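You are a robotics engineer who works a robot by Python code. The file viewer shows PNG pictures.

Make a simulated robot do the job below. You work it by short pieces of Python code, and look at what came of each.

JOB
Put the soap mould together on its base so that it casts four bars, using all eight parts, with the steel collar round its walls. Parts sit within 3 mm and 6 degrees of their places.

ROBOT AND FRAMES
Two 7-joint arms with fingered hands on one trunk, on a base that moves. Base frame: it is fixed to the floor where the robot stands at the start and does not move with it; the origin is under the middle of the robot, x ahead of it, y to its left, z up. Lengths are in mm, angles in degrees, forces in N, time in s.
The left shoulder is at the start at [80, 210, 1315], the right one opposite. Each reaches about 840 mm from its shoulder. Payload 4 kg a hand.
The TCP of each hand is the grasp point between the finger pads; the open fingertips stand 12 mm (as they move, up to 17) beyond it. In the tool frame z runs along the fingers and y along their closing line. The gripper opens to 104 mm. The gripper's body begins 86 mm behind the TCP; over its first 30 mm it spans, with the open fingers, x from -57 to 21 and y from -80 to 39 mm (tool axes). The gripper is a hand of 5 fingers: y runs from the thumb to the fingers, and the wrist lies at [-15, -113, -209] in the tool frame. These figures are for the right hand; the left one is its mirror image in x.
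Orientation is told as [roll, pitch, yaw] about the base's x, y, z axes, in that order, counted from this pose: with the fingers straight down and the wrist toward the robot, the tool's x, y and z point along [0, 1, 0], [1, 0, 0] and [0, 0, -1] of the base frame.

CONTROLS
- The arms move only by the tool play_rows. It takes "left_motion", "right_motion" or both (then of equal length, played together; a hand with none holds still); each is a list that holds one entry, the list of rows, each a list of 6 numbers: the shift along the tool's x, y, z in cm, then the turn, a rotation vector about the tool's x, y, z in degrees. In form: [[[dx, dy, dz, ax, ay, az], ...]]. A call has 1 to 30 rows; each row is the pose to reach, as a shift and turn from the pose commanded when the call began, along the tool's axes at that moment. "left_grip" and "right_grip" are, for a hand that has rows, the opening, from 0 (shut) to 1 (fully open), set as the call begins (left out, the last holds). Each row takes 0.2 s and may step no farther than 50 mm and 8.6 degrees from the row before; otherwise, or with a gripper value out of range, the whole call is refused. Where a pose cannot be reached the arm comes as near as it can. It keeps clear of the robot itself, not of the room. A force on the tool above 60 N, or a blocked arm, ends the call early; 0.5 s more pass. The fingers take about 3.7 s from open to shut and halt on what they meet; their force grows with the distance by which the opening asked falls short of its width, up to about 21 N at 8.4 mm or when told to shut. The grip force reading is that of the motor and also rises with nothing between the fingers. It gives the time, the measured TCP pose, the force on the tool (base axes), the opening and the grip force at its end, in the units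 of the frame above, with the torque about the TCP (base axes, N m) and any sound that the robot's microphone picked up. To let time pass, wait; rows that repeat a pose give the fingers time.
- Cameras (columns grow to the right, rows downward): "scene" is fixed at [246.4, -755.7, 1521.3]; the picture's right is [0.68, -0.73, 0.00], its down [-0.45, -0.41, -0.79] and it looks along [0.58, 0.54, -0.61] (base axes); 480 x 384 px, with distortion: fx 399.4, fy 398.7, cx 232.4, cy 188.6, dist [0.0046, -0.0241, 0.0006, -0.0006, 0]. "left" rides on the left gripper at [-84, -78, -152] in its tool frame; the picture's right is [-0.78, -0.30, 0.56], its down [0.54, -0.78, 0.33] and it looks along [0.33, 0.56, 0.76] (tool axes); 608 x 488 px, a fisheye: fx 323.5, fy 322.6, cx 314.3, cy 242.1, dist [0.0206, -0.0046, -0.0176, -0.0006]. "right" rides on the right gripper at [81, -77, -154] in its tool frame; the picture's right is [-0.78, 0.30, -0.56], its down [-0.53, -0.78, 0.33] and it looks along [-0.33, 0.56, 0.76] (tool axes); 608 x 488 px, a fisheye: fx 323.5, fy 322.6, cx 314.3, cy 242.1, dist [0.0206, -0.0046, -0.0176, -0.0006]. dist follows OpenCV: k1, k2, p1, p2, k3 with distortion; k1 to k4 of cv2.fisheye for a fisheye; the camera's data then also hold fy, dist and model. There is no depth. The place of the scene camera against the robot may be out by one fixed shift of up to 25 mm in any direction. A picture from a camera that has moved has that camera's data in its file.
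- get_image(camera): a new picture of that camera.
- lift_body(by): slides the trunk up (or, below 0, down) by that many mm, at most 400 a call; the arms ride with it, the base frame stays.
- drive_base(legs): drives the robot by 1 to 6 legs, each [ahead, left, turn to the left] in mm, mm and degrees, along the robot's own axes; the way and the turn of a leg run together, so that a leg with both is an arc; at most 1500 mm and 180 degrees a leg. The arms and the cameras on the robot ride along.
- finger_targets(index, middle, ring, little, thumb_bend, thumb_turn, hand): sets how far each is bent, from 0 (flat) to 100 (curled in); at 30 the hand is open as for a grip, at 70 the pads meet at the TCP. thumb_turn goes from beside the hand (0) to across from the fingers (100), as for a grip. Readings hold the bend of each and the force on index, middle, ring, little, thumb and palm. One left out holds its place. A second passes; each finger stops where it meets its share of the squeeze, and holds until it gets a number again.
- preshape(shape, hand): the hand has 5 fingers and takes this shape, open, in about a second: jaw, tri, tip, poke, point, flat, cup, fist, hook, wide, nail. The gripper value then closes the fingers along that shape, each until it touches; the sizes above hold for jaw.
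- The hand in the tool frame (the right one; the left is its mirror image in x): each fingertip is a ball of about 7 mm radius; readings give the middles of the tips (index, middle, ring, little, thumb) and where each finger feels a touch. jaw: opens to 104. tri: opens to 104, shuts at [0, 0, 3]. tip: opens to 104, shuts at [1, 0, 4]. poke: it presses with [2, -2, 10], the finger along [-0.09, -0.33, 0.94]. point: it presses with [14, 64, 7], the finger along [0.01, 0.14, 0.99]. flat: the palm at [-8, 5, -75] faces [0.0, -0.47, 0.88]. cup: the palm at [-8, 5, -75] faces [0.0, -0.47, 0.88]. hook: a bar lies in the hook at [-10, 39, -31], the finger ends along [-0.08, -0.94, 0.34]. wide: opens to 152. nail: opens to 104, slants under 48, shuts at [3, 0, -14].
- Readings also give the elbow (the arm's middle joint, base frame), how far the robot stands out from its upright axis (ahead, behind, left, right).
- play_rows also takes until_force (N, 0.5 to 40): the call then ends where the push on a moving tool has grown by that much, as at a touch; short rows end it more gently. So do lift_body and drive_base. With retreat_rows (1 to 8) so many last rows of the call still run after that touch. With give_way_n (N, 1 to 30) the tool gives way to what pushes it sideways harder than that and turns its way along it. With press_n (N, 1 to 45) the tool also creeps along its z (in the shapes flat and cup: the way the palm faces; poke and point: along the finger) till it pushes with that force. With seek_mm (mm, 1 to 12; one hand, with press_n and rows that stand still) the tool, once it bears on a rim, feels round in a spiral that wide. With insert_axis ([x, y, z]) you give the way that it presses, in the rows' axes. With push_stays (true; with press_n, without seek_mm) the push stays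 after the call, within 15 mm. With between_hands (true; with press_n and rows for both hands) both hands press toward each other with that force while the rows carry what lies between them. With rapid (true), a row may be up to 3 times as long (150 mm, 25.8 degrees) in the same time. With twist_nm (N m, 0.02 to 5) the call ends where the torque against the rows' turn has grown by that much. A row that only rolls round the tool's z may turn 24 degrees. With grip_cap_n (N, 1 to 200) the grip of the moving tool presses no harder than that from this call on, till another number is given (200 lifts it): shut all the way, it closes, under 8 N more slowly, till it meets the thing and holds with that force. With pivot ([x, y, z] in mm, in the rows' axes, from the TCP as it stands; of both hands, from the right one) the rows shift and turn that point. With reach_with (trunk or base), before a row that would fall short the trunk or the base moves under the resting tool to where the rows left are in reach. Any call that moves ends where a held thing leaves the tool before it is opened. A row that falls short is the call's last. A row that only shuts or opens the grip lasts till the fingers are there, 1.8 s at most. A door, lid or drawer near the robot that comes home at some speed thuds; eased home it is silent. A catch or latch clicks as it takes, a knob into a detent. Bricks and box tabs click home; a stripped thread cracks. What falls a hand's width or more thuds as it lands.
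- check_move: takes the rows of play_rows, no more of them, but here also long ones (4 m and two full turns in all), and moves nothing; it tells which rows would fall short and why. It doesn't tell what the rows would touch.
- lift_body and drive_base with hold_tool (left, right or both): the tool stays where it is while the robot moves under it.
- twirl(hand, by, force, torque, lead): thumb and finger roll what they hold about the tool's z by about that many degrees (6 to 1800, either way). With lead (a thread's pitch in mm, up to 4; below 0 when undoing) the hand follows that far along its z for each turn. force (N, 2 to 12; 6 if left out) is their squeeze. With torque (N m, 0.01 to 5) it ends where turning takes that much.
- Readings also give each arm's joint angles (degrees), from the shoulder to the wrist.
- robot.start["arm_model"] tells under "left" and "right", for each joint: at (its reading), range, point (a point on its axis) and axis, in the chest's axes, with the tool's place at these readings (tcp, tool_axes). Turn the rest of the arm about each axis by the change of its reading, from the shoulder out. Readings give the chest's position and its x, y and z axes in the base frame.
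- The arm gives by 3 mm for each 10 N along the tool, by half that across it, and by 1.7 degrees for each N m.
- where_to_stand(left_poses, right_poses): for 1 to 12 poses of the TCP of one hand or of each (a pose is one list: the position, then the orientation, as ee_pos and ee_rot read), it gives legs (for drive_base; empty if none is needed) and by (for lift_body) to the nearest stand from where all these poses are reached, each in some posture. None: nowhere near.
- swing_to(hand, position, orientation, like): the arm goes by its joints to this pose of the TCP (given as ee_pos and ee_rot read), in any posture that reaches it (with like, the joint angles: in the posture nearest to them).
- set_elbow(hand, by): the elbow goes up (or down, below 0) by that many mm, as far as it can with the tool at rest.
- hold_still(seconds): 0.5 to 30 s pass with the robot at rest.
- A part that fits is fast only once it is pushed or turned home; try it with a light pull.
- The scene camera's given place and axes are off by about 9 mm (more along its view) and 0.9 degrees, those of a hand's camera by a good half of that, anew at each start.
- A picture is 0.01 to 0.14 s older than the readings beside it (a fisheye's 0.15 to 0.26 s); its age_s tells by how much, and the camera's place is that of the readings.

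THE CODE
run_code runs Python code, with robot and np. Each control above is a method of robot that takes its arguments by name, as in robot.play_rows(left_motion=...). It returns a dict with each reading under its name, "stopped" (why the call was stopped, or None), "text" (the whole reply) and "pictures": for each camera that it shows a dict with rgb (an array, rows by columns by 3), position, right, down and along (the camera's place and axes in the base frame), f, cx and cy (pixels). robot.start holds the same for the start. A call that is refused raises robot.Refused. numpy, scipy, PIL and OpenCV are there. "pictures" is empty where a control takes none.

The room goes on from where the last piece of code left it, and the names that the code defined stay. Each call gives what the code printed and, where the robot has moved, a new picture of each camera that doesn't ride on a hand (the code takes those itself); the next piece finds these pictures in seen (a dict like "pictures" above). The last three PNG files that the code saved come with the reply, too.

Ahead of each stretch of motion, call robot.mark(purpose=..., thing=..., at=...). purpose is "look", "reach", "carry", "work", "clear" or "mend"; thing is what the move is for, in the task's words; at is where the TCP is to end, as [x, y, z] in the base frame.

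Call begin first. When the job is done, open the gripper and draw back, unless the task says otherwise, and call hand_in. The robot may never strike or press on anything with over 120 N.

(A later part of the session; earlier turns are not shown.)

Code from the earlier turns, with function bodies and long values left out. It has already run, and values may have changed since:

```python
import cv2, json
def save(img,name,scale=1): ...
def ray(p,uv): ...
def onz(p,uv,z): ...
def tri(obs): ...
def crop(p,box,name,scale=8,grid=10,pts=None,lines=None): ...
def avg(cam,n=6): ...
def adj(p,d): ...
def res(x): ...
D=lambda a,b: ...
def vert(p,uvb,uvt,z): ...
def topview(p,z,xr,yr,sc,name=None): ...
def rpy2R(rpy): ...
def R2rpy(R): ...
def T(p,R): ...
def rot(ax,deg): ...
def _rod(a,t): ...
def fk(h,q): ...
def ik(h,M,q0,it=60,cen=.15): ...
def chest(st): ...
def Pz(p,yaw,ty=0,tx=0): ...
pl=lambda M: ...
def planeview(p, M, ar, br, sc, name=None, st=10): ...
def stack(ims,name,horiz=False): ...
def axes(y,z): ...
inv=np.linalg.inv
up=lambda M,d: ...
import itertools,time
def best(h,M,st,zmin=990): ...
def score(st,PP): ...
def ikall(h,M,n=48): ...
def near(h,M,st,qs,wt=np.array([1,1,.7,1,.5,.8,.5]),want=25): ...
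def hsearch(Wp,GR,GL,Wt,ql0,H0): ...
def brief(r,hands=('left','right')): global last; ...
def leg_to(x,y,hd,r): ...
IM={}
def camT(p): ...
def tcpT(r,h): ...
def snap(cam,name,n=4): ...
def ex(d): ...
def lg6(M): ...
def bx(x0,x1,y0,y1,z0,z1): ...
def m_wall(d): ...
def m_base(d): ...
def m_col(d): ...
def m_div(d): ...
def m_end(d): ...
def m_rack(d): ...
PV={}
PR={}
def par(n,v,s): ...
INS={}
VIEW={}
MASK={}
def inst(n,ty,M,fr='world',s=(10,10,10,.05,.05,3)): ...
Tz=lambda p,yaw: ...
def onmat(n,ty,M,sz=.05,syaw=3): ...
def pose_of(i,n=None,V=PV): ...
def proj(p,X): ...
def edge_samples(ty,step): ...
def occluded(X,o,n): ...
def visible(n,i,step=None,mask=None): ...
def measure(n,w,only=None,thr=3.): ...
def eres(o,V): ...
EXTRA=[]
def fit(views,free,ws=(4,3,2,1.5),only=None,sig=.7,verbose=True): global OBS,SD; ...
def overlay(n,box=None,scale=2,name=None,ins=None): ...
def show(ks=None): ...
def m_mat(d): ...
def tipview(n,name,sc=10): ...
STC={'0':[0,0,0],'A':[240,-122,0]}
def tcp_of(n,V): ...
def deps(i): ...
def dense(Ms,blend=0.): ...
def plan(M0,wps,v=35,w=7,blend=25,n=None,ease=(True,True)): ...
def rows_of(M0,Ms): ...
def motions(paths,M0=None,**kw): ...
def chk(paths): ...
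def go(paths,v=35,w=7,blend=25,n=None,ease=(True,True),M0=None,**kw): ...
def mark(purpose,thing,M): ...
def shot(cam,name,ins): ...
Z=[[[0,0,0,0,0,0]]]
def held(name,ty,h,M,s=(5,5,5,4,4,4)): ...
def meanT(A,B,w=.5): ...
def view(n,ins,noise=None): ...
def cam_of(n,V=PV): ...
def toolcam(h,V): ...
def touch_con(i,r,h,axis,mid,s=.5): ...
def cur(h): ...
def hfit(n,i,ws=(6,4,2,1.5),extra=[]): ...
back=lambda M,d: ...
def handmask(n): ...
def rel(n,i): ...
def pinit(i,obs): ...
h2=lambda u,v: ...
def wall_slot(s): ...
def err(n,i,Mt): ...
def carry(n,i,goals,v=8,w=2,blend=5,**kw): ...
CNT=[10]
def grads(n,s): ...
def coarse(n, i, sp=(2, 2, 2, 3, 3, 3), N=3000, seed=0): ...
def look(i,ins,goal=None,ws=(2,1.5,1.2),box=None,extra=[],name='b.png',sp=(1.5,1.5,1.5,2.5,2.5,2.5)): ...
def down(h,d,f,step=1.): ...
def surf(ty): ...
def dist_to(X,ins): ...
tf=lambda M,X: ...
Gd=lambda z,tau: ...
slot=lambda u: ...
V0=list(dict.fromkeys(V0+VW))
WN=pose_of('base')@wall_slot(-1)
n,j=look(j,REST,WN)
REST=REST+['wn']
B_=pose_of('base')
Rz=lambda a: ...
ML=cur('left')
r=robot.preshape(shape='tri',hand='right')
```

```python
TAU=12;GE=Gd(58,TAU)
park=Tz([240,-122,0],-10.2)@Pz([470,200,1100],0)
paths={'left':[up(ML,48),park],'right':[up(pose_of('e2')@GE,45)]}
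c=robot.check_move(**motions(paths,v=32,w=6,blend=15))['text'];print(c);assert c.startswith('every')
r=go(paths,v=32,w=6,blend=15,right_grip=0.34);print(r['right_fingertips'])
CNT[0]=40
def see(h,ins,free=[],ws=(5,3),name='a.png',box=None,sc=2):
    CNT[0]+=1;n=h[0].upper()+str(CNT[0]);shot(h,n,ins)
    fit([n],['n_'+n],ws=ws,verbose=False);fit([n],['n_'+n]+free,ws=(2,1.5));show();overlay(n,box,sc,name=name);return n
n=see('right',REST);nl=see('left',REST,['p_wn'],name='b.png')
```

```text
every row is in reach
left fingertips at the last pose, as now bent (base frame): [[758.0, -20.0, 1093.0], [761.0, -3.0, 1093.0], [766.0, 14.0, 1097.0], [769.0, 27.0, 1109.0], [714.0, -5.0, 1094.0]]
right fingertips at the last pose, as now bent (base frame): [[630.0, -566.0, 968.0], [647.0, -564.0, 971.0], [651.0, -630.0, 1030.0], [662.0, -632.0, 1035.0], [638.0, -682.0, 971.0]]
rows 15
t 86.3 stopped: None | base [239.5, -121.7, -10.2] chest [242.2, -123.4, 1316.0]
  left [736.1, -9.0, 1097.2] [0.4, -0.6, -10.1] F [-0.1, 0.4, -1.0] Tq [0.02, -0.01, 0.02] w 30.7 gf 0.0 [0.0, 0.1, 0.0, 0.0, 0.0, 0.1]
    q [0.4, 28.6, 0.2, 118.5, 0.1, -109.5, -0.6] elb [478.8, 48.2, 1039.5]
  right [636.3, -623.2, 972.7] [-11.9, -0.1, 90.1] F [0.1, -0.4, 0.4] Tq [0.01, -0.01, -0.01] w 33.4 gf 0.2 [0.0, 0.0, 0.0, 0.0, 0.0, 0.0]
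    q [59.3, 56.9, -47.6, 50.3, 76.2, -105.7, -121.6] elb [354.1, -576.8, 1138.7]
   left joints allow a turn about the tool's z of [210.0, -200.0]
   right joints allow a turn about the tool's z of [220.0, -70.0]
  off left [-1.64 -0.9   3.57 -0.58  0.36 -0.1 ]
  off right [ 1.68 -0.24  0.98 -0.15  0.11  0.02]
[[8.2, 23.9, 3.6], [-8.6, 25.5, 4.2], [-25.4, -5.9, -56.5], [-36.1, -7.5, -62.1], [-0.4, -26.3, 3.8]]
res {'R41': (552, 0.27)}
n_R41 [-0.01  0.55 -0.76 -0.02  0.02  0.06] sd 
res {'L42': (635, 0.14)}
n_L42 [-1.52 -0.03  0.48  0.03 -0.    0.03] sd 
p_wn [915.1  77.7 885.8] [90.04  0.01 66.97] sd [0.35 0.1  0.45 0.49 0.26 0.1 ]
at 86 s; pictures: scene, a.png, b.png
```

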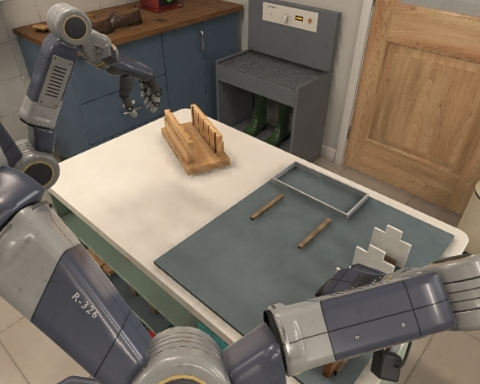

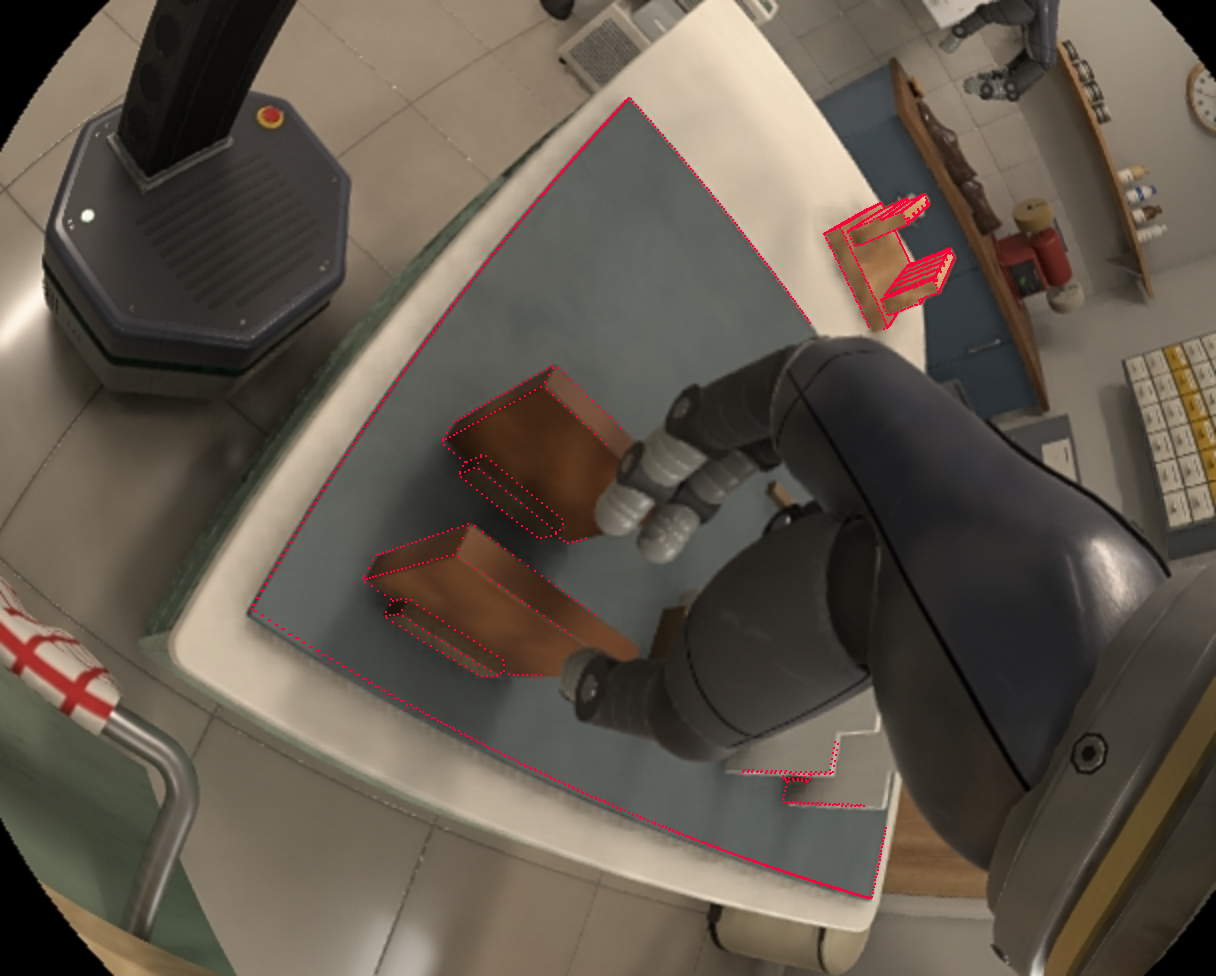

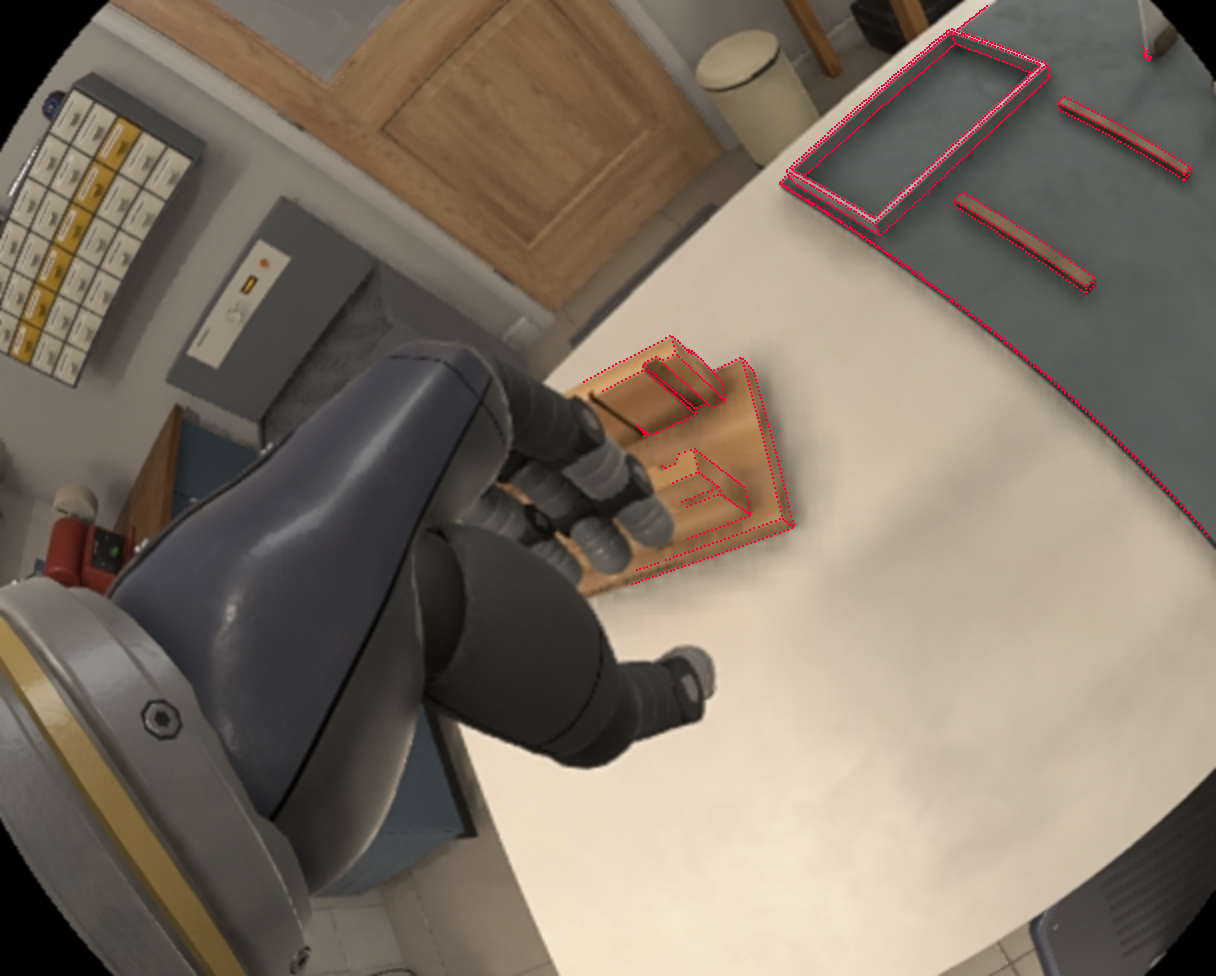

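```python
fit([n,'R1','L6','L9','L30','S0'],['n_'+n,'p_e1','p_e2','p_re1','p_re2','racke','end'],ws=(2,1.5));show()
d=rel(n,'e2')@GE;print(lg6(d).round(2));tg=cur('right')@d
r=go({'right':[tg]},v=12)
r=robot.play_rows(right_motion=Z,right_grip=0.0);brief(r,['right'])
REST=[i for i in REST if i!='e2'];held('e2h','end','right',inv(GE))
BOX=(170,180,430,440)
n,j=look('e2h',REST,box=BOX)
```

```text
res {'R41': (553, 0.23), 'R1': (1185, 0.14), 'L6': (1241, 0.13), 'L9': (1285, 0.14), 'L30': (685, 0.14), 'S0': (1172, 0.11)}
n_R41 [-0.1   0.73 -0.61 -0.03  0.01  0.06] sd 
p_e1 [ 638.2 -552.9  870.4] [-0.02  0.03 89.95] sd [0.13 0.15 0.05 0.05 0.05 0.22]
p_e2 [ 638.2 -622.7  870.5] [-0.02  0.03 89.89] sd [0.16 0.17 0.05 0.05 0.05 0.22]
p_re1 [ 638.2 -552.7  870.4] [-0.02  0.03 89.78] sd [0.27 0.37 0.05 0.05 0.05 0.1 ]
p_re2 [ 638.2 -622.5  870.5] [-0.03  0.03 89.78] sd [0.24 0.33 0.05 0.05 0.05 0.1 ]
racke [13.06  6.3  49.37 15.2 ] sd 
end [77.83 71.91 11.02] sd 
[ 7.57 -0.56 43.69  0.21 -0.13  0.06]
rows 6
t 87.8 stopped: None | base [239.5, -121.7, -10.2] chest [242.7, -123.6, 1315.1]
  right [639.5, -625.0, 928.4] [-12.0, 0.2, 90.0] F [-0.1, 0.2, -0.3] Tq [-0.02, 0.01, 0.04] w 33.4 gf 0.0 [0.0, 0.1, 0.0, 0.1, 0.1, 0.1]
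    q [58.0, 55.4, -50.0, 44.4, 75.7, -100.5, -126.9] elb [354.9, -568.3, 1135.9]
   right joints allow a turn about the tool's z of [320.0, -60.0]
  off right [-1.54 -1.14 -0.13  0.09 -0.06 -0.03]
t 89.7 stopped: None | base [239.5, -121.7, -10.2] chest [242.7, -123.5, 1315.1]
  right [639.6, -624.8, 928.6] [-12.0, 0.1, 90.0] F [-0.1, 0.0, -0.4] Tq [0.04, 0.03, -0.01] w 5.3 gf 20.8 [12.3, 9.7, 0.0, 0.1, 21.5, 0.1]
    q [58.0, 55.3, -50.0, 44.5, 75.7, -100.5, -126.9] elb [354.9, -568.3, 1135.9]
   left_mean force [0.16, 0.13, 0.14]
   right_mean force [0.03, 0.32, 0.27]
   right_touch [[10.4, 5.2, 3.7], [-9.2, 4.6, 2.8], None, None, [0.4, -7.3, 2.7]]
   right joints allow a turn about the tool's z of [320.0, -60.0]
coarse [ 2.65 -2.09 -3.16 -1.9  -1.82 -0.01] 18.6 was 9.4
res {'R43': (477, 0.23)}
R43 e2h_43 n [-0.4   1.53 -0.74 -0.09 -0.02 -0.01] slip [-0.22  1.54  2.8  -1.79 -1.57  0.96] sd [0.51 0.52 1.61 0.34 0.47 0.5 ]
[[9.8, 9.2, 4.0], [-9.1, 10.1, 2.7], [-24.3, -5.9, -61.4], [-35.9, -7.4, -65.3], [0.0, -10.6, 3.2]]
at 90 s; pictures: scene, b.png
```

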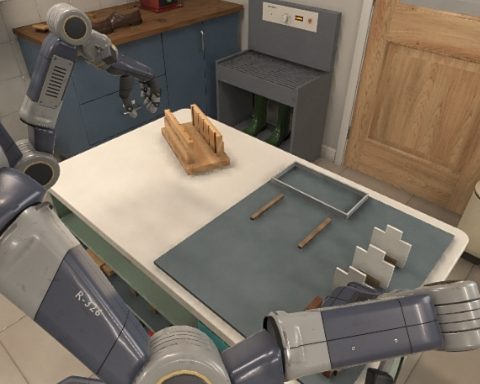

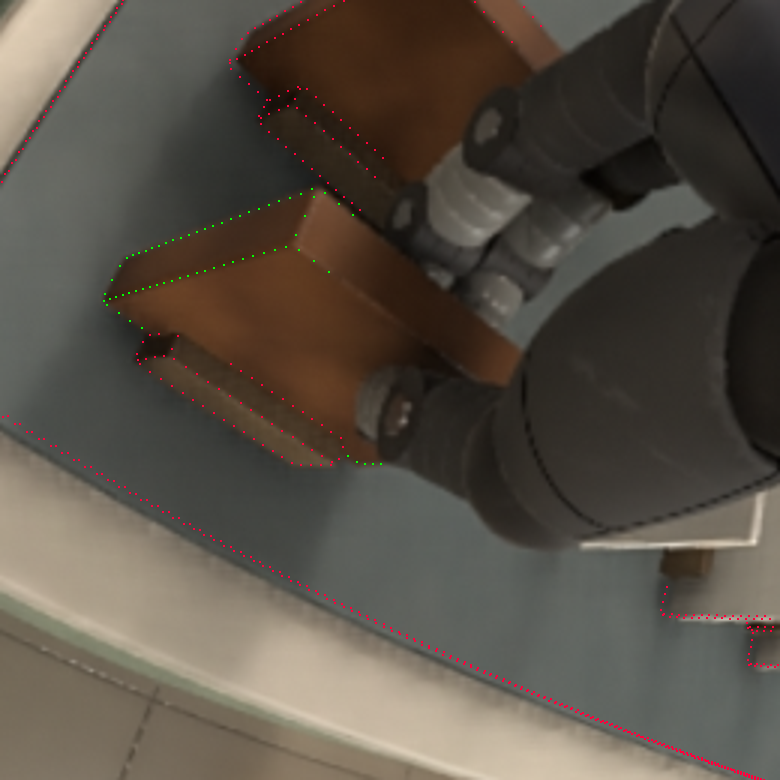

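```python
_hm2=handmask
def handmask(n):
    p=IM[n];h=p['cam']
    if h!='right' or p['r']['right_shape']!='tri' or p['r']['right_gripper_width']>15: return _hm2(n)
    H,W=p['rgb'].shape[:2];m=np.zeros((H,W),np.uint8)
    cv2.fillPoly(m,[np.array([(380,170),(405,162),(440,164),(505,206),(565,248),(590,275),(640,275),(640,490),(490,490),(480,446),(432,402),(420,345),(420,265),(380,235)],np.int32)],1)
    uv=proj(toolcam(h,PV),np.array(p['r'][h+'_fingertips']))
    def hull(cs):
        a=np.linspace(0,6.283,24);cv2.fillConvexPoly(m,cv2.convexHull(np.concatenate([np.c_[u+r*np.cos(a),v+r*np.sin(a)] for u,v,r in cs]).round().astype(np.int32)),1)
    hull([(*(uv[0]+[3,-4]),11),(*(uv[0]+[-4,-19]),12),(*(uv[0]+[24,-44]),20),(*(uv[1]+[3,-4]),11),(400,205,35)])
    hull([(*uv[4],16),(*(uv[4]+[4,6]),17),(345,332,27)]);hull([(352,338,28),(390,305,57)])
    yy,xx=np.mgrid[:H,:W];m[np.hypot(xx-p['cx'],yy-p['cy'])>338]=1;m[:3]=1;m[-3:]=1;m[:,:3]=1;m[:,-3:]=1
    for poly in MASK.get(n,[]): cv2.fillPoly(m,[np.array(poly,np.int32)],1)
    return m
def maskview(n,name):
    im=IM[n]['rgb'].copy();m=handmask(n)>0;im[m,2]=np.minimum(255,im[m,2].astype(int)+70);crop(im,BOX,name,3,grid=0)
maskview(n,'a.png')
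INS[j]['M']=inv(GE);PV['p_'+j][:]=0;fit([n],['n_'+n,'p_'+j],ws=(4,2,1.5));print(PV['p_'+j].round(2));overlay(n,BOX,3,'b.png')
stB=[252,-40,30];SA=Tz([239.5,-121.7,0],-10.2);SB=Tz([stB[0],stB[1],0],stB[2])
MR=cur('right');pre=SA@inv(SB)@up(slot(-91.5)@GE,112);print(pre[:3,3],R2rpy(pre[:3,:3]))
paths={'right':[up(MR,34),T([680,-612,1035],meanT(MR,pre,.45)[:3,:3]),pre]}
pl_=plan(MR,paths['right'],v=22,w=7,blend=14);print([round(dist_to(tf(M@inv(GE),surf('end')),['e1','d1','d2','d3'])) for M in pl_]);print([round(dist_to(tf(M@inv(GE),surf('end')),['re2']),1) for M in pl_])
print(robot.check_move(right_motion=rows_of(MR,pl_))['text'])
```

```text
res {'R43': (513, 0.24)}
[ 0.39  0.88  0.34 -0.99 -1.06  0.57]
[ 755.75025258 -532.52972657 1055.79103667] [-11.98785124  -0.01571297  26.80826757]
[60, 60, 56, 49, 43, 42, 44, 33, 25, 25, 29, 32, 34]
[np.float64(0.0), np.float64(9.5), np.float64(28.7), np.float64(45.3), np.float64(62.0), np.float64(78.6), np.float64(92.1), np.float64(100.0), np.float64(111.6), np.float64(125.7), np.float64(140.9), np.float64(152.8), np.float64(158.6)]
every row is in reach
right fingertips at the last pose, as now bent (base frame): [[759.0, -520.0, 1050.0], [768.0, -536.0, 1055.0], [754.0, -545.0, 1121.0], [759.0, -554.0, 1128.0], [746.0, -537.0, 1053.0]]
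at 90 s; pictures: scene, a.png, b.png
```

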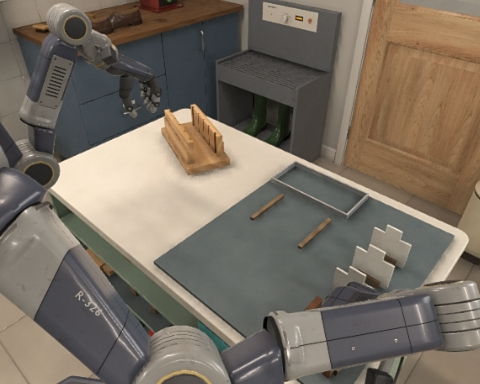

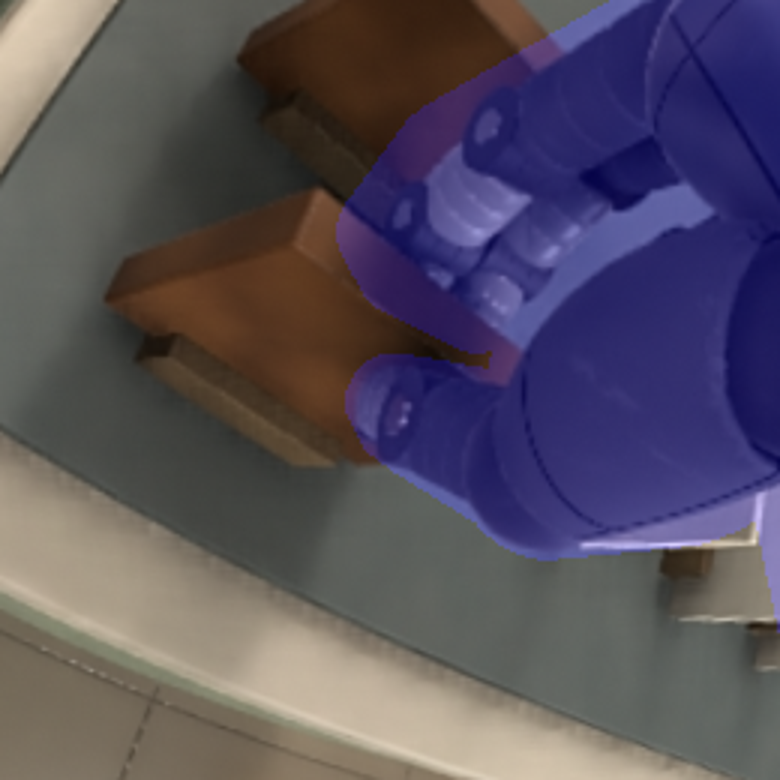

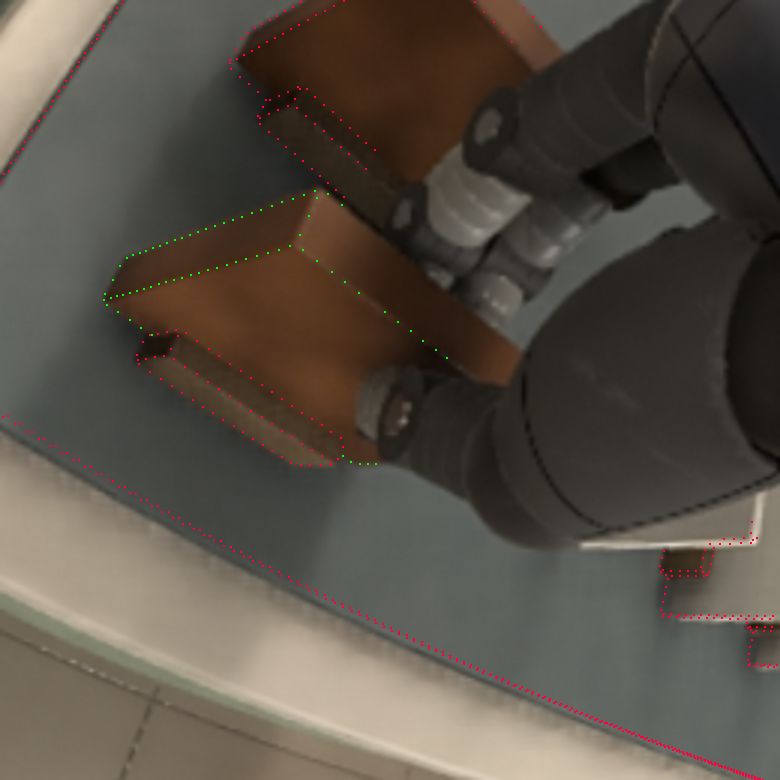

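```python
def handmask(n):
    p=IM[n];h=p['cam']
    if h!='right' or p['r']['right_shape']!='tri' or p['r']['right_gripper_width']>15: return _hm2(n)
    H,W=p['rgb'].shape[:2];m=np.zeros((H,W),np.uint8)
    cv2.fillPoly(m,[np.array([(380,170),(405,162),(440,164),(505,206),(565,248),(590,275),(640,275),(640,490),(490,490),(480,446),(432,402),(420,345),(420,265),(380,235)],np.int32)],1)
    uv=proj(toolcam(h,PV),np.array(p['r'][h+'_fingertips']))
    def hull(cs):
        a=np.linspace(0,6.283,24);cv2.fillConvexPoly(m,cv2.convexHull(np.concatenate([np.c_[u+r*np.cos(a),v+r*np.sin(a)] for u,v,r in cs]).round().astype(np.int32)),1)
    hull([(*(uv[0]+[10,-22]),10),(*(uv[0]+[38,-46]),17),(*(uv[1]+[14,-10]),10),(400,205,35)])
    hull([(*uv[4],16),(*(uv[4]+[4,6]),17),(345,335,25)]);hull([(354,338,28),(392,305,55)])
    yy,xx=np.mgrid[:H,:W];m[np.hypot(xx-p['cx'],yy-p['cy'])>338]=1;m[:3]=1;m[-3:]=1;m[:,:3]=1;m[:,-3:]=1
    for poly in MASK.get(n,[]): cv2.fillPoly(m,[np.array(poly,np.int32)],1)
    return m
mark('carry','first end wall',slot(-91.5)@GE)
r=robot.play_rows(right_motion=rows_of(MR,pl_));brief(r,['right']);assert r['stopped'] is None and r['right_finger_force']>15
lg=leg_to(*stB,r);print(lg)
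r=robot.drive_base(legs=[lg]);brief(r)
STAND='B';STC['B']=[252,-40,0];par('o_B',np.zeros(3),[6,6,.6])
PV['n_'+n][:]=0
n,j=look(j,REST,slot(-91.5),box=(100,100,500,488))
```

```text
t 92.8 stopped: None | base [239.5, -121.7, -10.2] chest [242.8, -124.0, 1315.7]
  right [755.6, -530.1, 1055.5] [-12.2, -0.2, 26.7] F [-0.2, -0.2, -0.3] Tq [0.0, 0.01, 0.02] w 4.3 gf 21.0 [12.1, 10.1, 0.0, 0.0, 22.2, 0.1]
    q [50.6, 50.4, -47.5, 84.7, 49.8, -79.6, -34.1] elb [374.2, -546.1, 1115.2]
   right_touch [[9.4, 4.2, 4.5], [-9.2, 5.9, 3.7], None, None, [-0.6, -7.2, 3.1]]
   right joints allow a turn about the tool's z of [220.0, -140.0]
[26.909029921940494, 79.96443867440371, 40.2]
t 95.3 stopped: None | base [252.8, -38.5, 29.7] chest [255.3, -41.6, 1315.0]
  left [560.9, 365.8, 1096.5] [0.4, -0.1, 29.8] F [0.2, 0.3, 0.3] Tq [0.03, -0.02, -0.01] w 30.7 gf 0.0 [0.1, 0.1, 0.1, 0.1, 0.0, 0.0]
    q [0.4, 28.8, 0.1, 118.3, 0.1, -109.8, -0.7] elb [327.3, 242.9, 1040.5]
  right [909.8, -21.7, 1055.3] [-12.3, -0.2, 66.6] F [-0.3, -0.3, -0.4] Tq [0.03, 0.02, -0.02] w 4.8 gf 21.0 [11.4, 8.9, 0.0, 0.0, 20.3, 0.0]
    q [50.6, 50.4, -47.5, 84.6, 49.8, -79.6, -34.2] elb [629.8, -276.8, 1114.6]
   right_touch [[4.4, 4.9, 3.5], [-8.8, 4.7, 2.6], None, None, [-1.3, -6.9, 3.0]]
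coarse [-0.76 -0.26  0.18 -0.31 -1.97  2.36] 38.7 was 30.4
res {'R44': (773, 0.18)}
R44 e2h_44 n [ 1.06 -1.84 -1.01  0.05 -0.03 -0.04] slip [ 0.26 -2.47  0.13 -1.53 -0.44 -1.82] sd [0.41 0.38 1.16 0.24 0.27 0.25]
part in goal frame [ -2.74   0.95 112.51  -2.79  -1.6   -1.57]
[[4.5, 9.7, 3.9], [-9.2, 9.9, 3.1], [-24.9, -3.9, -65.5], [-36.9, -5.8, -70.8], [-1.3, -11.1, 3.2]]
at 95 s; pictures: scene, b.png
```

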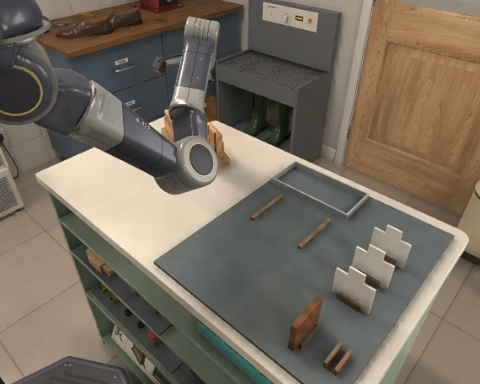

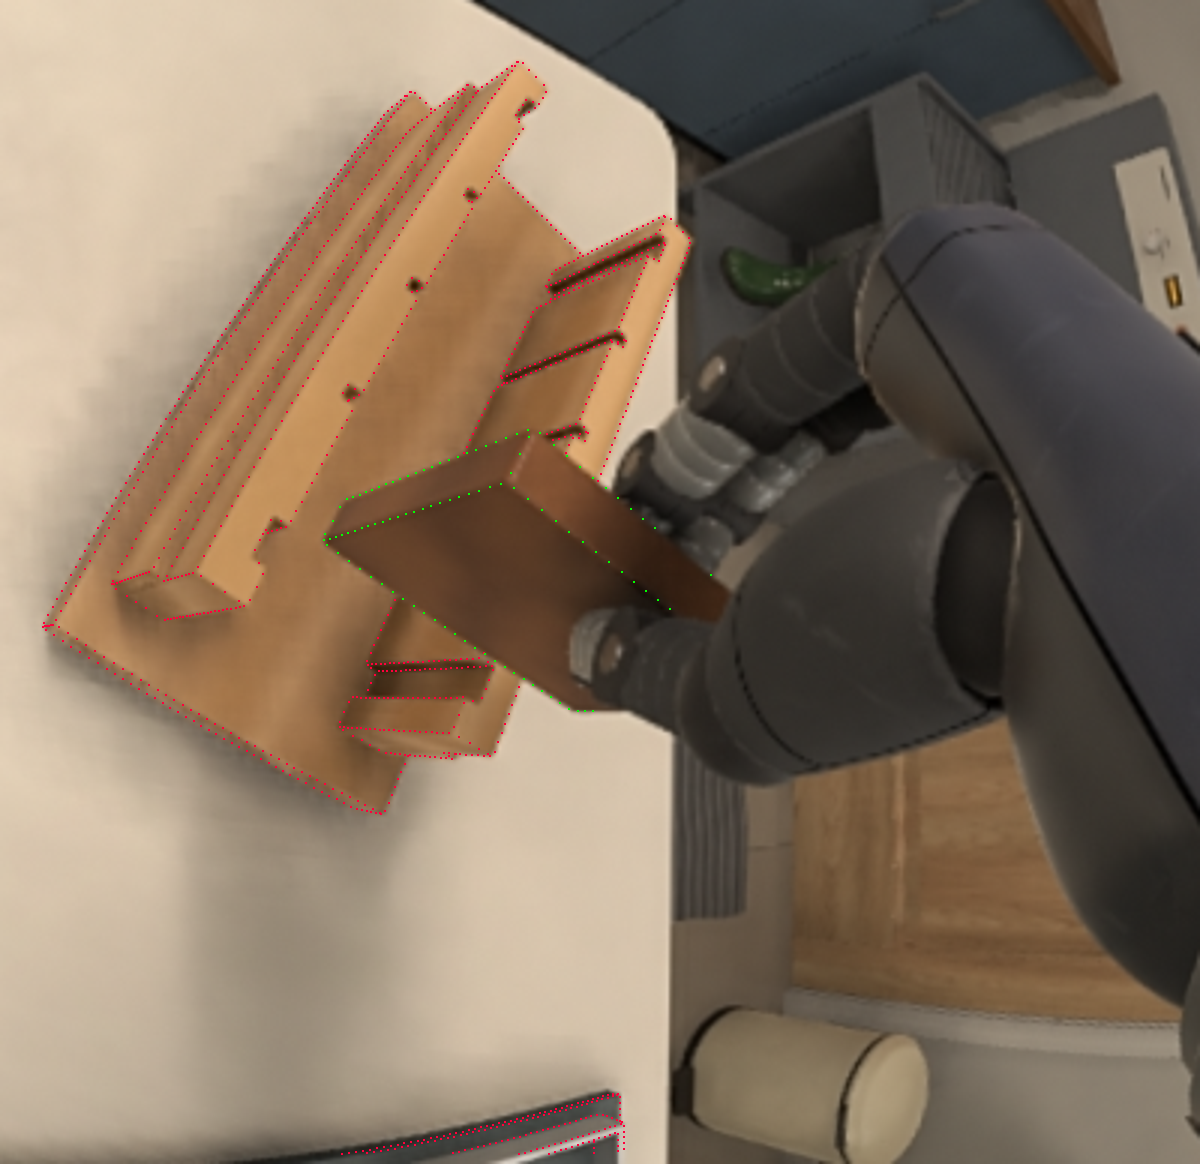

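```python
for k in('e1','e2','d1','d2','d3','col','sticks','re1','re2','rd1','rd2','rd3'):PR['p_'+k][1][2]=1.5
EXTRA.append((lambda V:np.array([(V['p_'+a][2]-V['p_e1'][2])/.1 for a in('e2','d1','d2','d3','col','re1','re2','rd1','rd2','rd3')]),['p_'+a for a in('e1','e2','d1','d2','d3','col','re1','re2','rd1','rd2','rd3')]))
def tcon(n,j,s=.5): touch_con(j,IM[n]['r'],'right',0,lambda V:0.,s)
tcon('R43','e2h_43');tcon(n,j)
for k in('p_e2h_43','p_'+j):PR[k][1][:]=[5,5,5,4,4,4]
PR['end'][0][1]=69.7;PR['end'][1][1]=1
V0=list(dict.fromkeys(V0+['R41','L42','R43','R44','L37']));t=time.time()
fit(V0,list(PV),ws=(1.5,1.2,1.2));show(['wall','base','end','div','col','mat','he_right','p_base','p_mat','p_e1','p_wf','p_wn','n_R44','o_B','p_'+j]);print(time.time()-t)
print(PV['p_wf'].round(2),PV['p_wn'].round(2),[fn(PV).round(1) for fn,k in EXTRA[-2:]])
slot=lambda u:pose_of('base')@Tz([0,u,0],90)
err(n,j,slot(-PV['wall'][5]));overlay(n,(120,230,350,380),5,'b.png');
```

```text
res {'S0': (1179, 0.1), 'L0': (747, 0.13), 'R0': (615, 0.15), 'L1': (841, 0.11), 'R1': (1187, 0.14), 'R2': (1192, 0.15), 'R3': (904, 0.15), 'R4': (880, 0.13), 'R5': (959, 0.14), 'R6': (1067, 0.14), 'L6': (1241, 0.13), 'L9': (1279, 0.13), 'R9': (1028, 0.14), 'L10': (827, 0.11), 'S10': (158, 0.18), 'L11': (758, 0.11), 'L12': (776, 0.09), 'L13': (667, 0.1), 'L14': (684, 0.11), 'L30': (685, 0.13), 'L32': (735, 0.15), 'L33': (1026, 0.12), 'R20': (674, 0.14), 'R21': (574, 0.14), 'R22': (550, 0.14), 'R23': (583, 0.13), 'R24': (303, 0.15), 'R41': (529, 0.24), 'L42': (632, 0.14), 'R43': (441, 0.19), 'R44': (785, 0.17), 'L37': (927, 0.13)}
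wall [218.84  69.58  15.77  20.15  44.03  91.61  12.86  42.82   4.66   4.96  65.65  29.4   14.88   7.69   8.99] sd 
base [129.18 258.4   21.32  42.79  65.7   10.64  30.79] sd 
end [77.75 71.31 11.15] sd 
div [78.21 71.54  3.77 31.42 22.02] sd 
col [110.85 228.56  14.9    3.85] sd 
mat [-254.72  262.2   447.      4.39] sd 
he_right [ 2.06  4.3   5.23  0.13  0.16  0.26  0.77  0.04 -0.25 -0.15] sd [0.37 0.37 0.49 0.1  0.1  0.06 0.27 0.46 0.48 0.07]
p_base [947.7  64.  885.4] [  0.01   0.01 -23.03] sd [0.53 0.53 0.47 0.04 0.04 0.07]
p_mat [ 823.8 -438.5  869.6] [-0.03 -0.   -0.24] sd [0.61 0.44 0.47 0.03 0.03 0.06]
p_e1 [ 638.2 -553.1  870.6] [ 0.    0.03 89.88] sd [0.26 0.59 0.16 0.05 0.05 0.22]
p_wf [979.8  50.2 885.4] [  90.23   -0.03 -113.01] sd [0.15 0.09 0.16 0.14 0.07 0.06]
p_wn [915.9  78.  885.4] [89.89 -0.   66.95] sd [0.25 0.1  0.25 0.23 0.09 0.09]
n_R44 [-0.09 -0.08 -0.68  0.09  0.02 -0.03] sd 
o_B [-1.37 -0.81 -0.  ] sd 
p_e2h_44 [10.5  0.4 55.9] [-170.4     1.16   91.41] sd [0.35 0.48 0.98 0.25 0.24 0.27]
24.48671245574951
[ 0.11  0.03 -0.2   0.24  0.02  0.05] [ 0.46  0.01  0.28 -0.12 -0.02 -0.01] [array([-0.1]), array([-0.2])]
part in goal frame [ -2.97   1.21 113.54  -2.65  -1.45  -1.47]
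at 95 s; pictures: b.png
```

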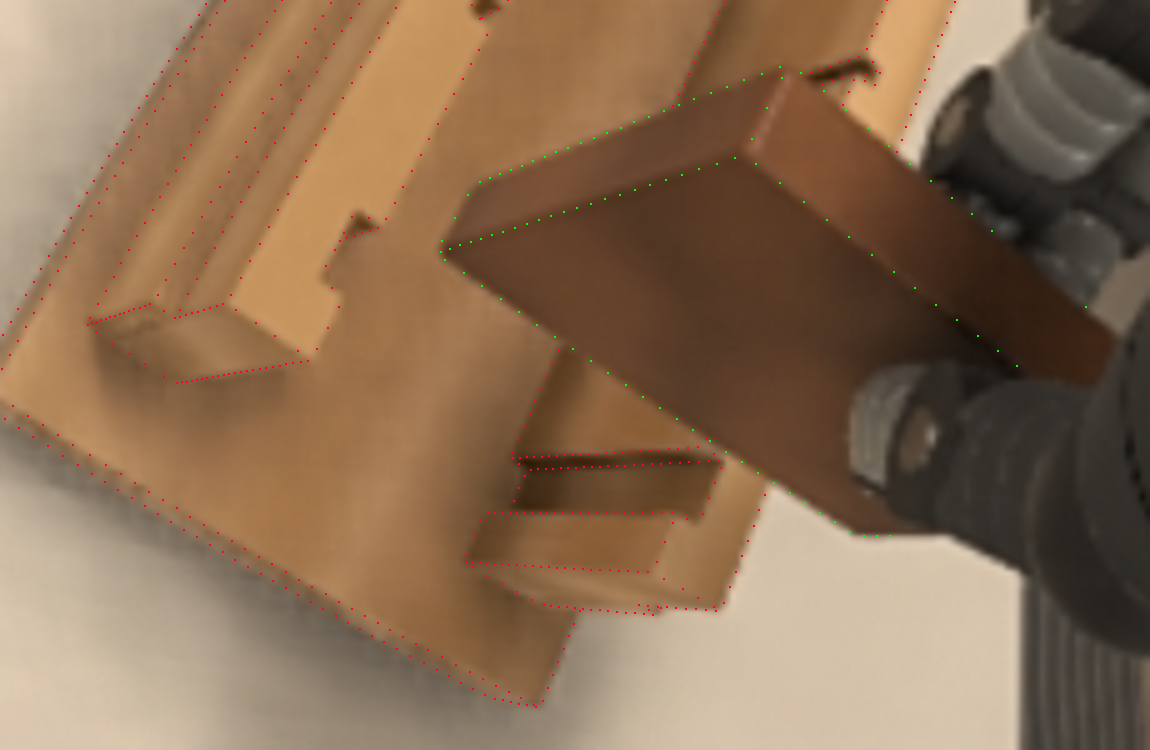

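```python
def look(i,ins,goal=None,ws=(2,1.5,1.2),box=(120,200,380,420),sc=4,extra=[],name='b.png',sp=(1,1,1,2.5,2.5,2.5)):
    h=INS[i]['fr'];CNT[0]+=1;n=h[0].upper()+str(CNT[0]);j=i.split('_')[0]+'_'+str(CNT[0])
    prev=[k for k in VIEW if IM[k]['cam']==h][-1];M0=pose_of(i)
    held(j,INS[i]['ty'],h,M0,(5,5,5,4,4,4));shot(h,n,ins+[j]);PV['n_'+n]=PV['n_'+prev].copy()
    coarse(n,j,sp);fit([n],['n_'+n],ws=(6,3),only=ins,verbose=False)
    if INS[i]['ty'] in('end','div'):
        tcon(n,j);c=inv(M0)@[0,0,3,1]
        EXTRA.append((lambda V:((pose_of(j,None,V)@c)[:3]-[0,0,3])/1.0,['p_'+j]))
    fit([n],['n_'+n,'p_'+j]+extra,ws=ws);print(n,j,'n',PV['n_'+n].round(2),'slip',lg6(inv(pose_of(i))@pose_of(j)).round(2),'sd',SD['p_'+j].round(2))
    if goal is not None: err(n,j,goal)
    print(last[h+'_fingertips'])
    overlay(n,box,sc,name=name);return n,j
G=slot(-PV['wall'][5]+.15)
r=carry(n,j,[up(G,73)],v=12)
n,j=look(j,REST,G)
```

```text
rows 6 [ 0.49  0.46  4.04  1.12  2.64 -1.74]
t 96.8 stopped: None | base [252.7, -38.4, 29.7] chest [254.8, -39.6, 1314.4]
  right [914.5, -19.8, 1015.1] [-9.8, 1.5, 68.0] F [0.4, -0.5, -0.5] Tq [0.0, 0.01, 0.0] w 3.4 gf 21.0 [9.3, 11.1, 0.0, 0.0, 20.5, 0.1]
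    q [49.3, 48.5, -48.0, 78.1, 50.5, -76.6, -38.8] elb [625.9, -267.6, 1105.7]
   right_touch [[9.6, 4.1, 4.9], [-8.0, 6.3, 4.3], None, None, [-1.3, -6.9, 3.1]]
   right joints allow a turn about the tool's z of [200.0, -100.0]
coarse [ 0.3   1.23  3.19  0.64  1.56 -6.28] 28.0 was 3.1
res {'R45': (967, 0.19)}
R45 e2h_45 n [-0.66 -0.07 -0.78 -0.02  0.01 -0.02] slip [-1.8   2.04 -0.47  1.65  1.59  6.34] sd [0.23 0.42 0.63 0.32 0.18 0.28]
part in goal frame [-2.78  1.13 73.16  1.44  1.66  6.19]
[[8.9, 8.1, 4.6], [-6.5, 9.7, 4.2], [-24.9, -3.9, -65.5], [-36.9, -5.8, -70.8], [-1.3, -11.1, 3.2]]
at 97 s; pictures: scene, b.png
```

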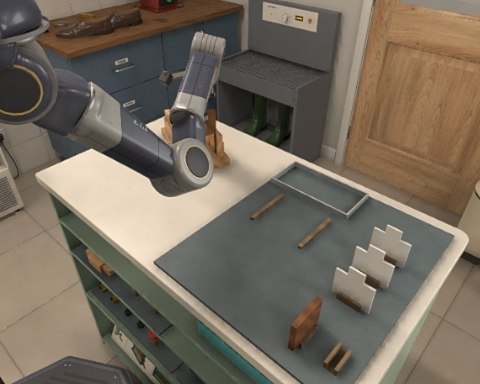

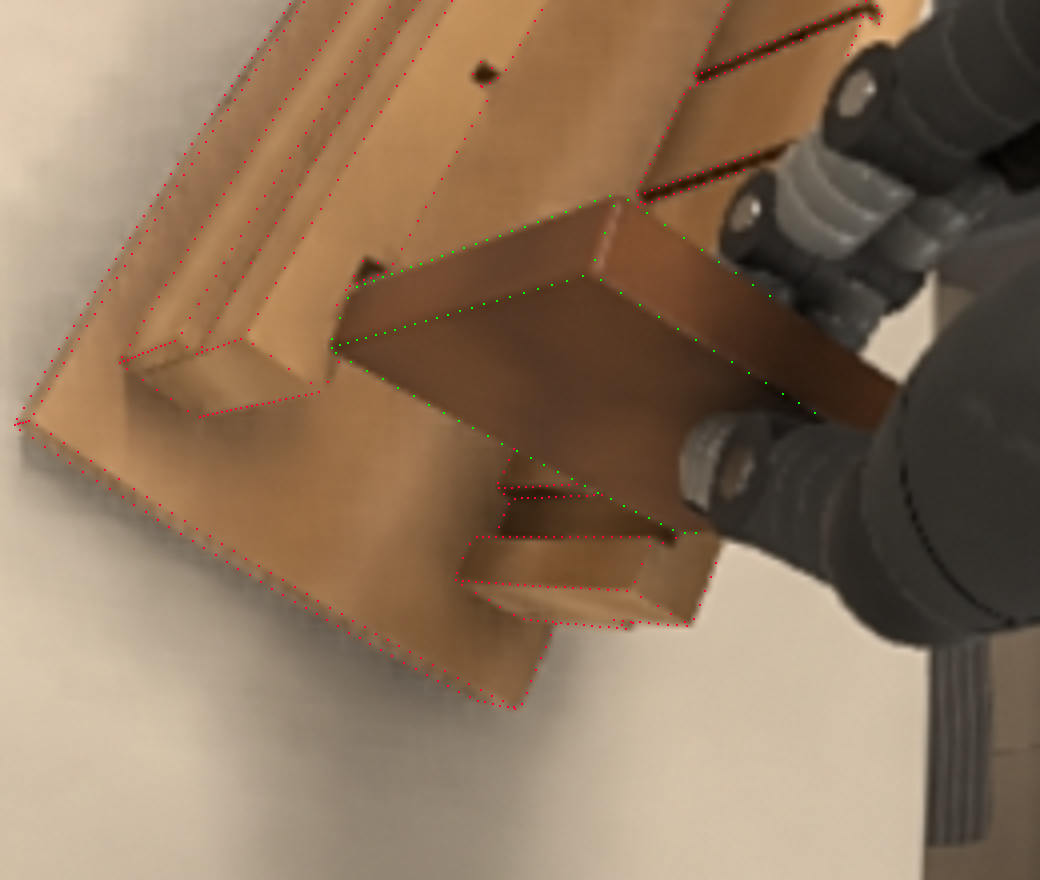

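```python
r=carry(n,j,[up(G,73)],v=4,w=2.5,grip_cap_n=9)
n,j=look(j,REST,G)
```

```text
rows 5 [ 0.01  0.09  0.   -0.55 -1.31  6.41]
t 98.3 stopped: None | base [252.7, -38.4, 29.7] chest [254.8, -39.6, 1314.4]
  right [915.8, -17.9, 1015.0] [-10.9, -0.1, 62.0] F [-0.1, -0.5, -0.1] Tq [-0.03, 0.01, 0.02] w 6.1 gf 9.1 [4.9, 4.4, 0.0, 0.0, 9.3, 0.1]
    q [49.6, 46.0, -48.3, 81.8, 44.8, -74.5, -31.9] elb [614.7, -266.8, 1096.9]
   right_touch [[8.7, 5.3, 5.4], [-8.9, 6.5, 4.3], None, None, [-0.3, -7.3, 2.8]]
   right joints allow a turn about the tool's z of [200.0, -110.0]
coarse [ 0.52 -0.22 -0.21 -0.27  0.25  0.78] 32.8 was 27.5
res {'R46': (1002, 0.19)}
R46 e2h_46 n [ 0.02 -0.31  0.76  0.06  0.03 -0.07] slip [ 0.24  0.62 -0.35  0.61 -0.22 -0.64] sd [0.23 0.39 0.59 0.3  0.17 0.27]
part in goal frame [ 1.08  1.18 72.07  0.87  0.   -0.38]
[[8.8, 8.7, 4.9], [-9.7, 11.1, 3.8], [-24.9, -3.9, -65.5], [-36.9, -5.8, -70.8], [-1.4, -12.7, 2.4]]
at 98 s; pictures: scene, b.png
```

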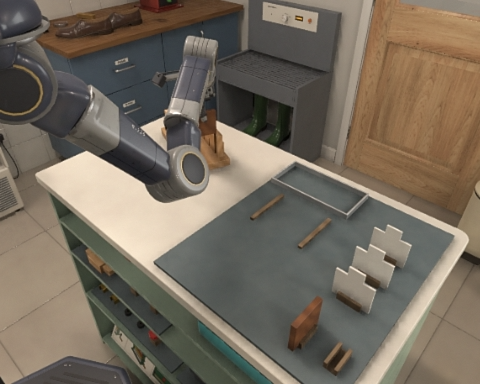

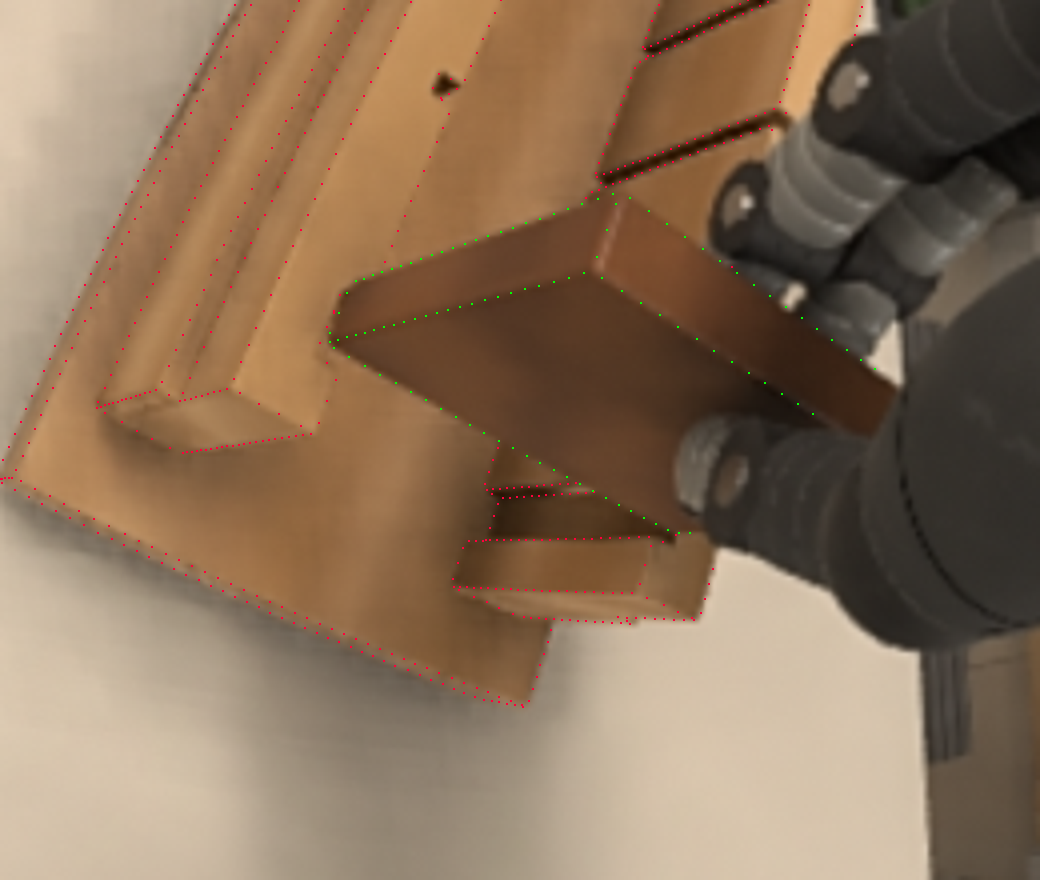

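```python
def insert(n,j,G,h_end=-3,f=3,slow_to=64,v1=1.5,v2=4.5,**kw):
    h=INS[j]['fr'];M0=tcp_of(n,PV);Gi=inv(pose_of(j));h0=(inv(G)@pose_of(j,n))[2,3]
    hs=[h0-.3];
    while hs[-1]>h_end: hs.append(max(h_end,hs[-1]-(v1 if (hs[-1]>slow_to or hs[-1]<h_end+8) else v2)))
    m={h+'_motion':rows_of(M0,[up(G,x)@Gi for x in hs])};print('rows',len(hs),np.round(m[h+'_motion'][0][0],2))
    r=robot.play_rows(**m,until_force=f,**kw);brief(r,[h]);return r
r=insert(n,j,G)
n,j=look(j,REST,G)
```

```text
rows 25 [-0.03 -0.1   0.03 -0.15 -0.87 -0.36]
t 103.5 stopped: None | base [252.7, -38.4, 29.7] chest [254.4, -39.8, 1314.6]
  right [914.8, -18.9, 941.1] [-11.6, -0.3, 62.0] F [0.0, -0.8, 1.7] Tq [0.02, 0.01, 0.03] w 5.2 gf 8.9 [5.1, 4.2, 0.0, 0.0, 9.9, 0.0]
    q [51.0, 38.9, -51.6, 76.3, 42.2, -64.0, -37.7] elb [590.3, -265.2, 1072.9]
   right_touch [[8.8, 4.3, 3.4], [-8.7, 5.1, 3.9], None, None, [-0.1, -6.8, 3.4]]
   right joints allow a turn about the tool's z of [180.0, -100.0]
coarse [ 0.58  5.03  6.68 -7.75  2.79  1.98] 10.3 was 6.9
res {'R47': (866, 0.21)}
R47 e2h_47 n [-0.39  0.49 -0.35  0.01  0.25 -0.03] slip [ 3.41  0.79  0.22  0.86 -3.39 -0.26] sd [1.67 2.02 0.7  1.4  1.51 0.79]
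part in goal frame [ 4.    1.36 -1.13  1.22 -3.69 -0.69]
[[9.0, 9.1, 4.6], [-9.2, 9.8, 4.0], [-24.9, -3.9, -65.5], [-36.9, -5.8, -70.8], [-0.1, -12.1, 3.1]]
at 104 s; pictures: scene, b.png
```

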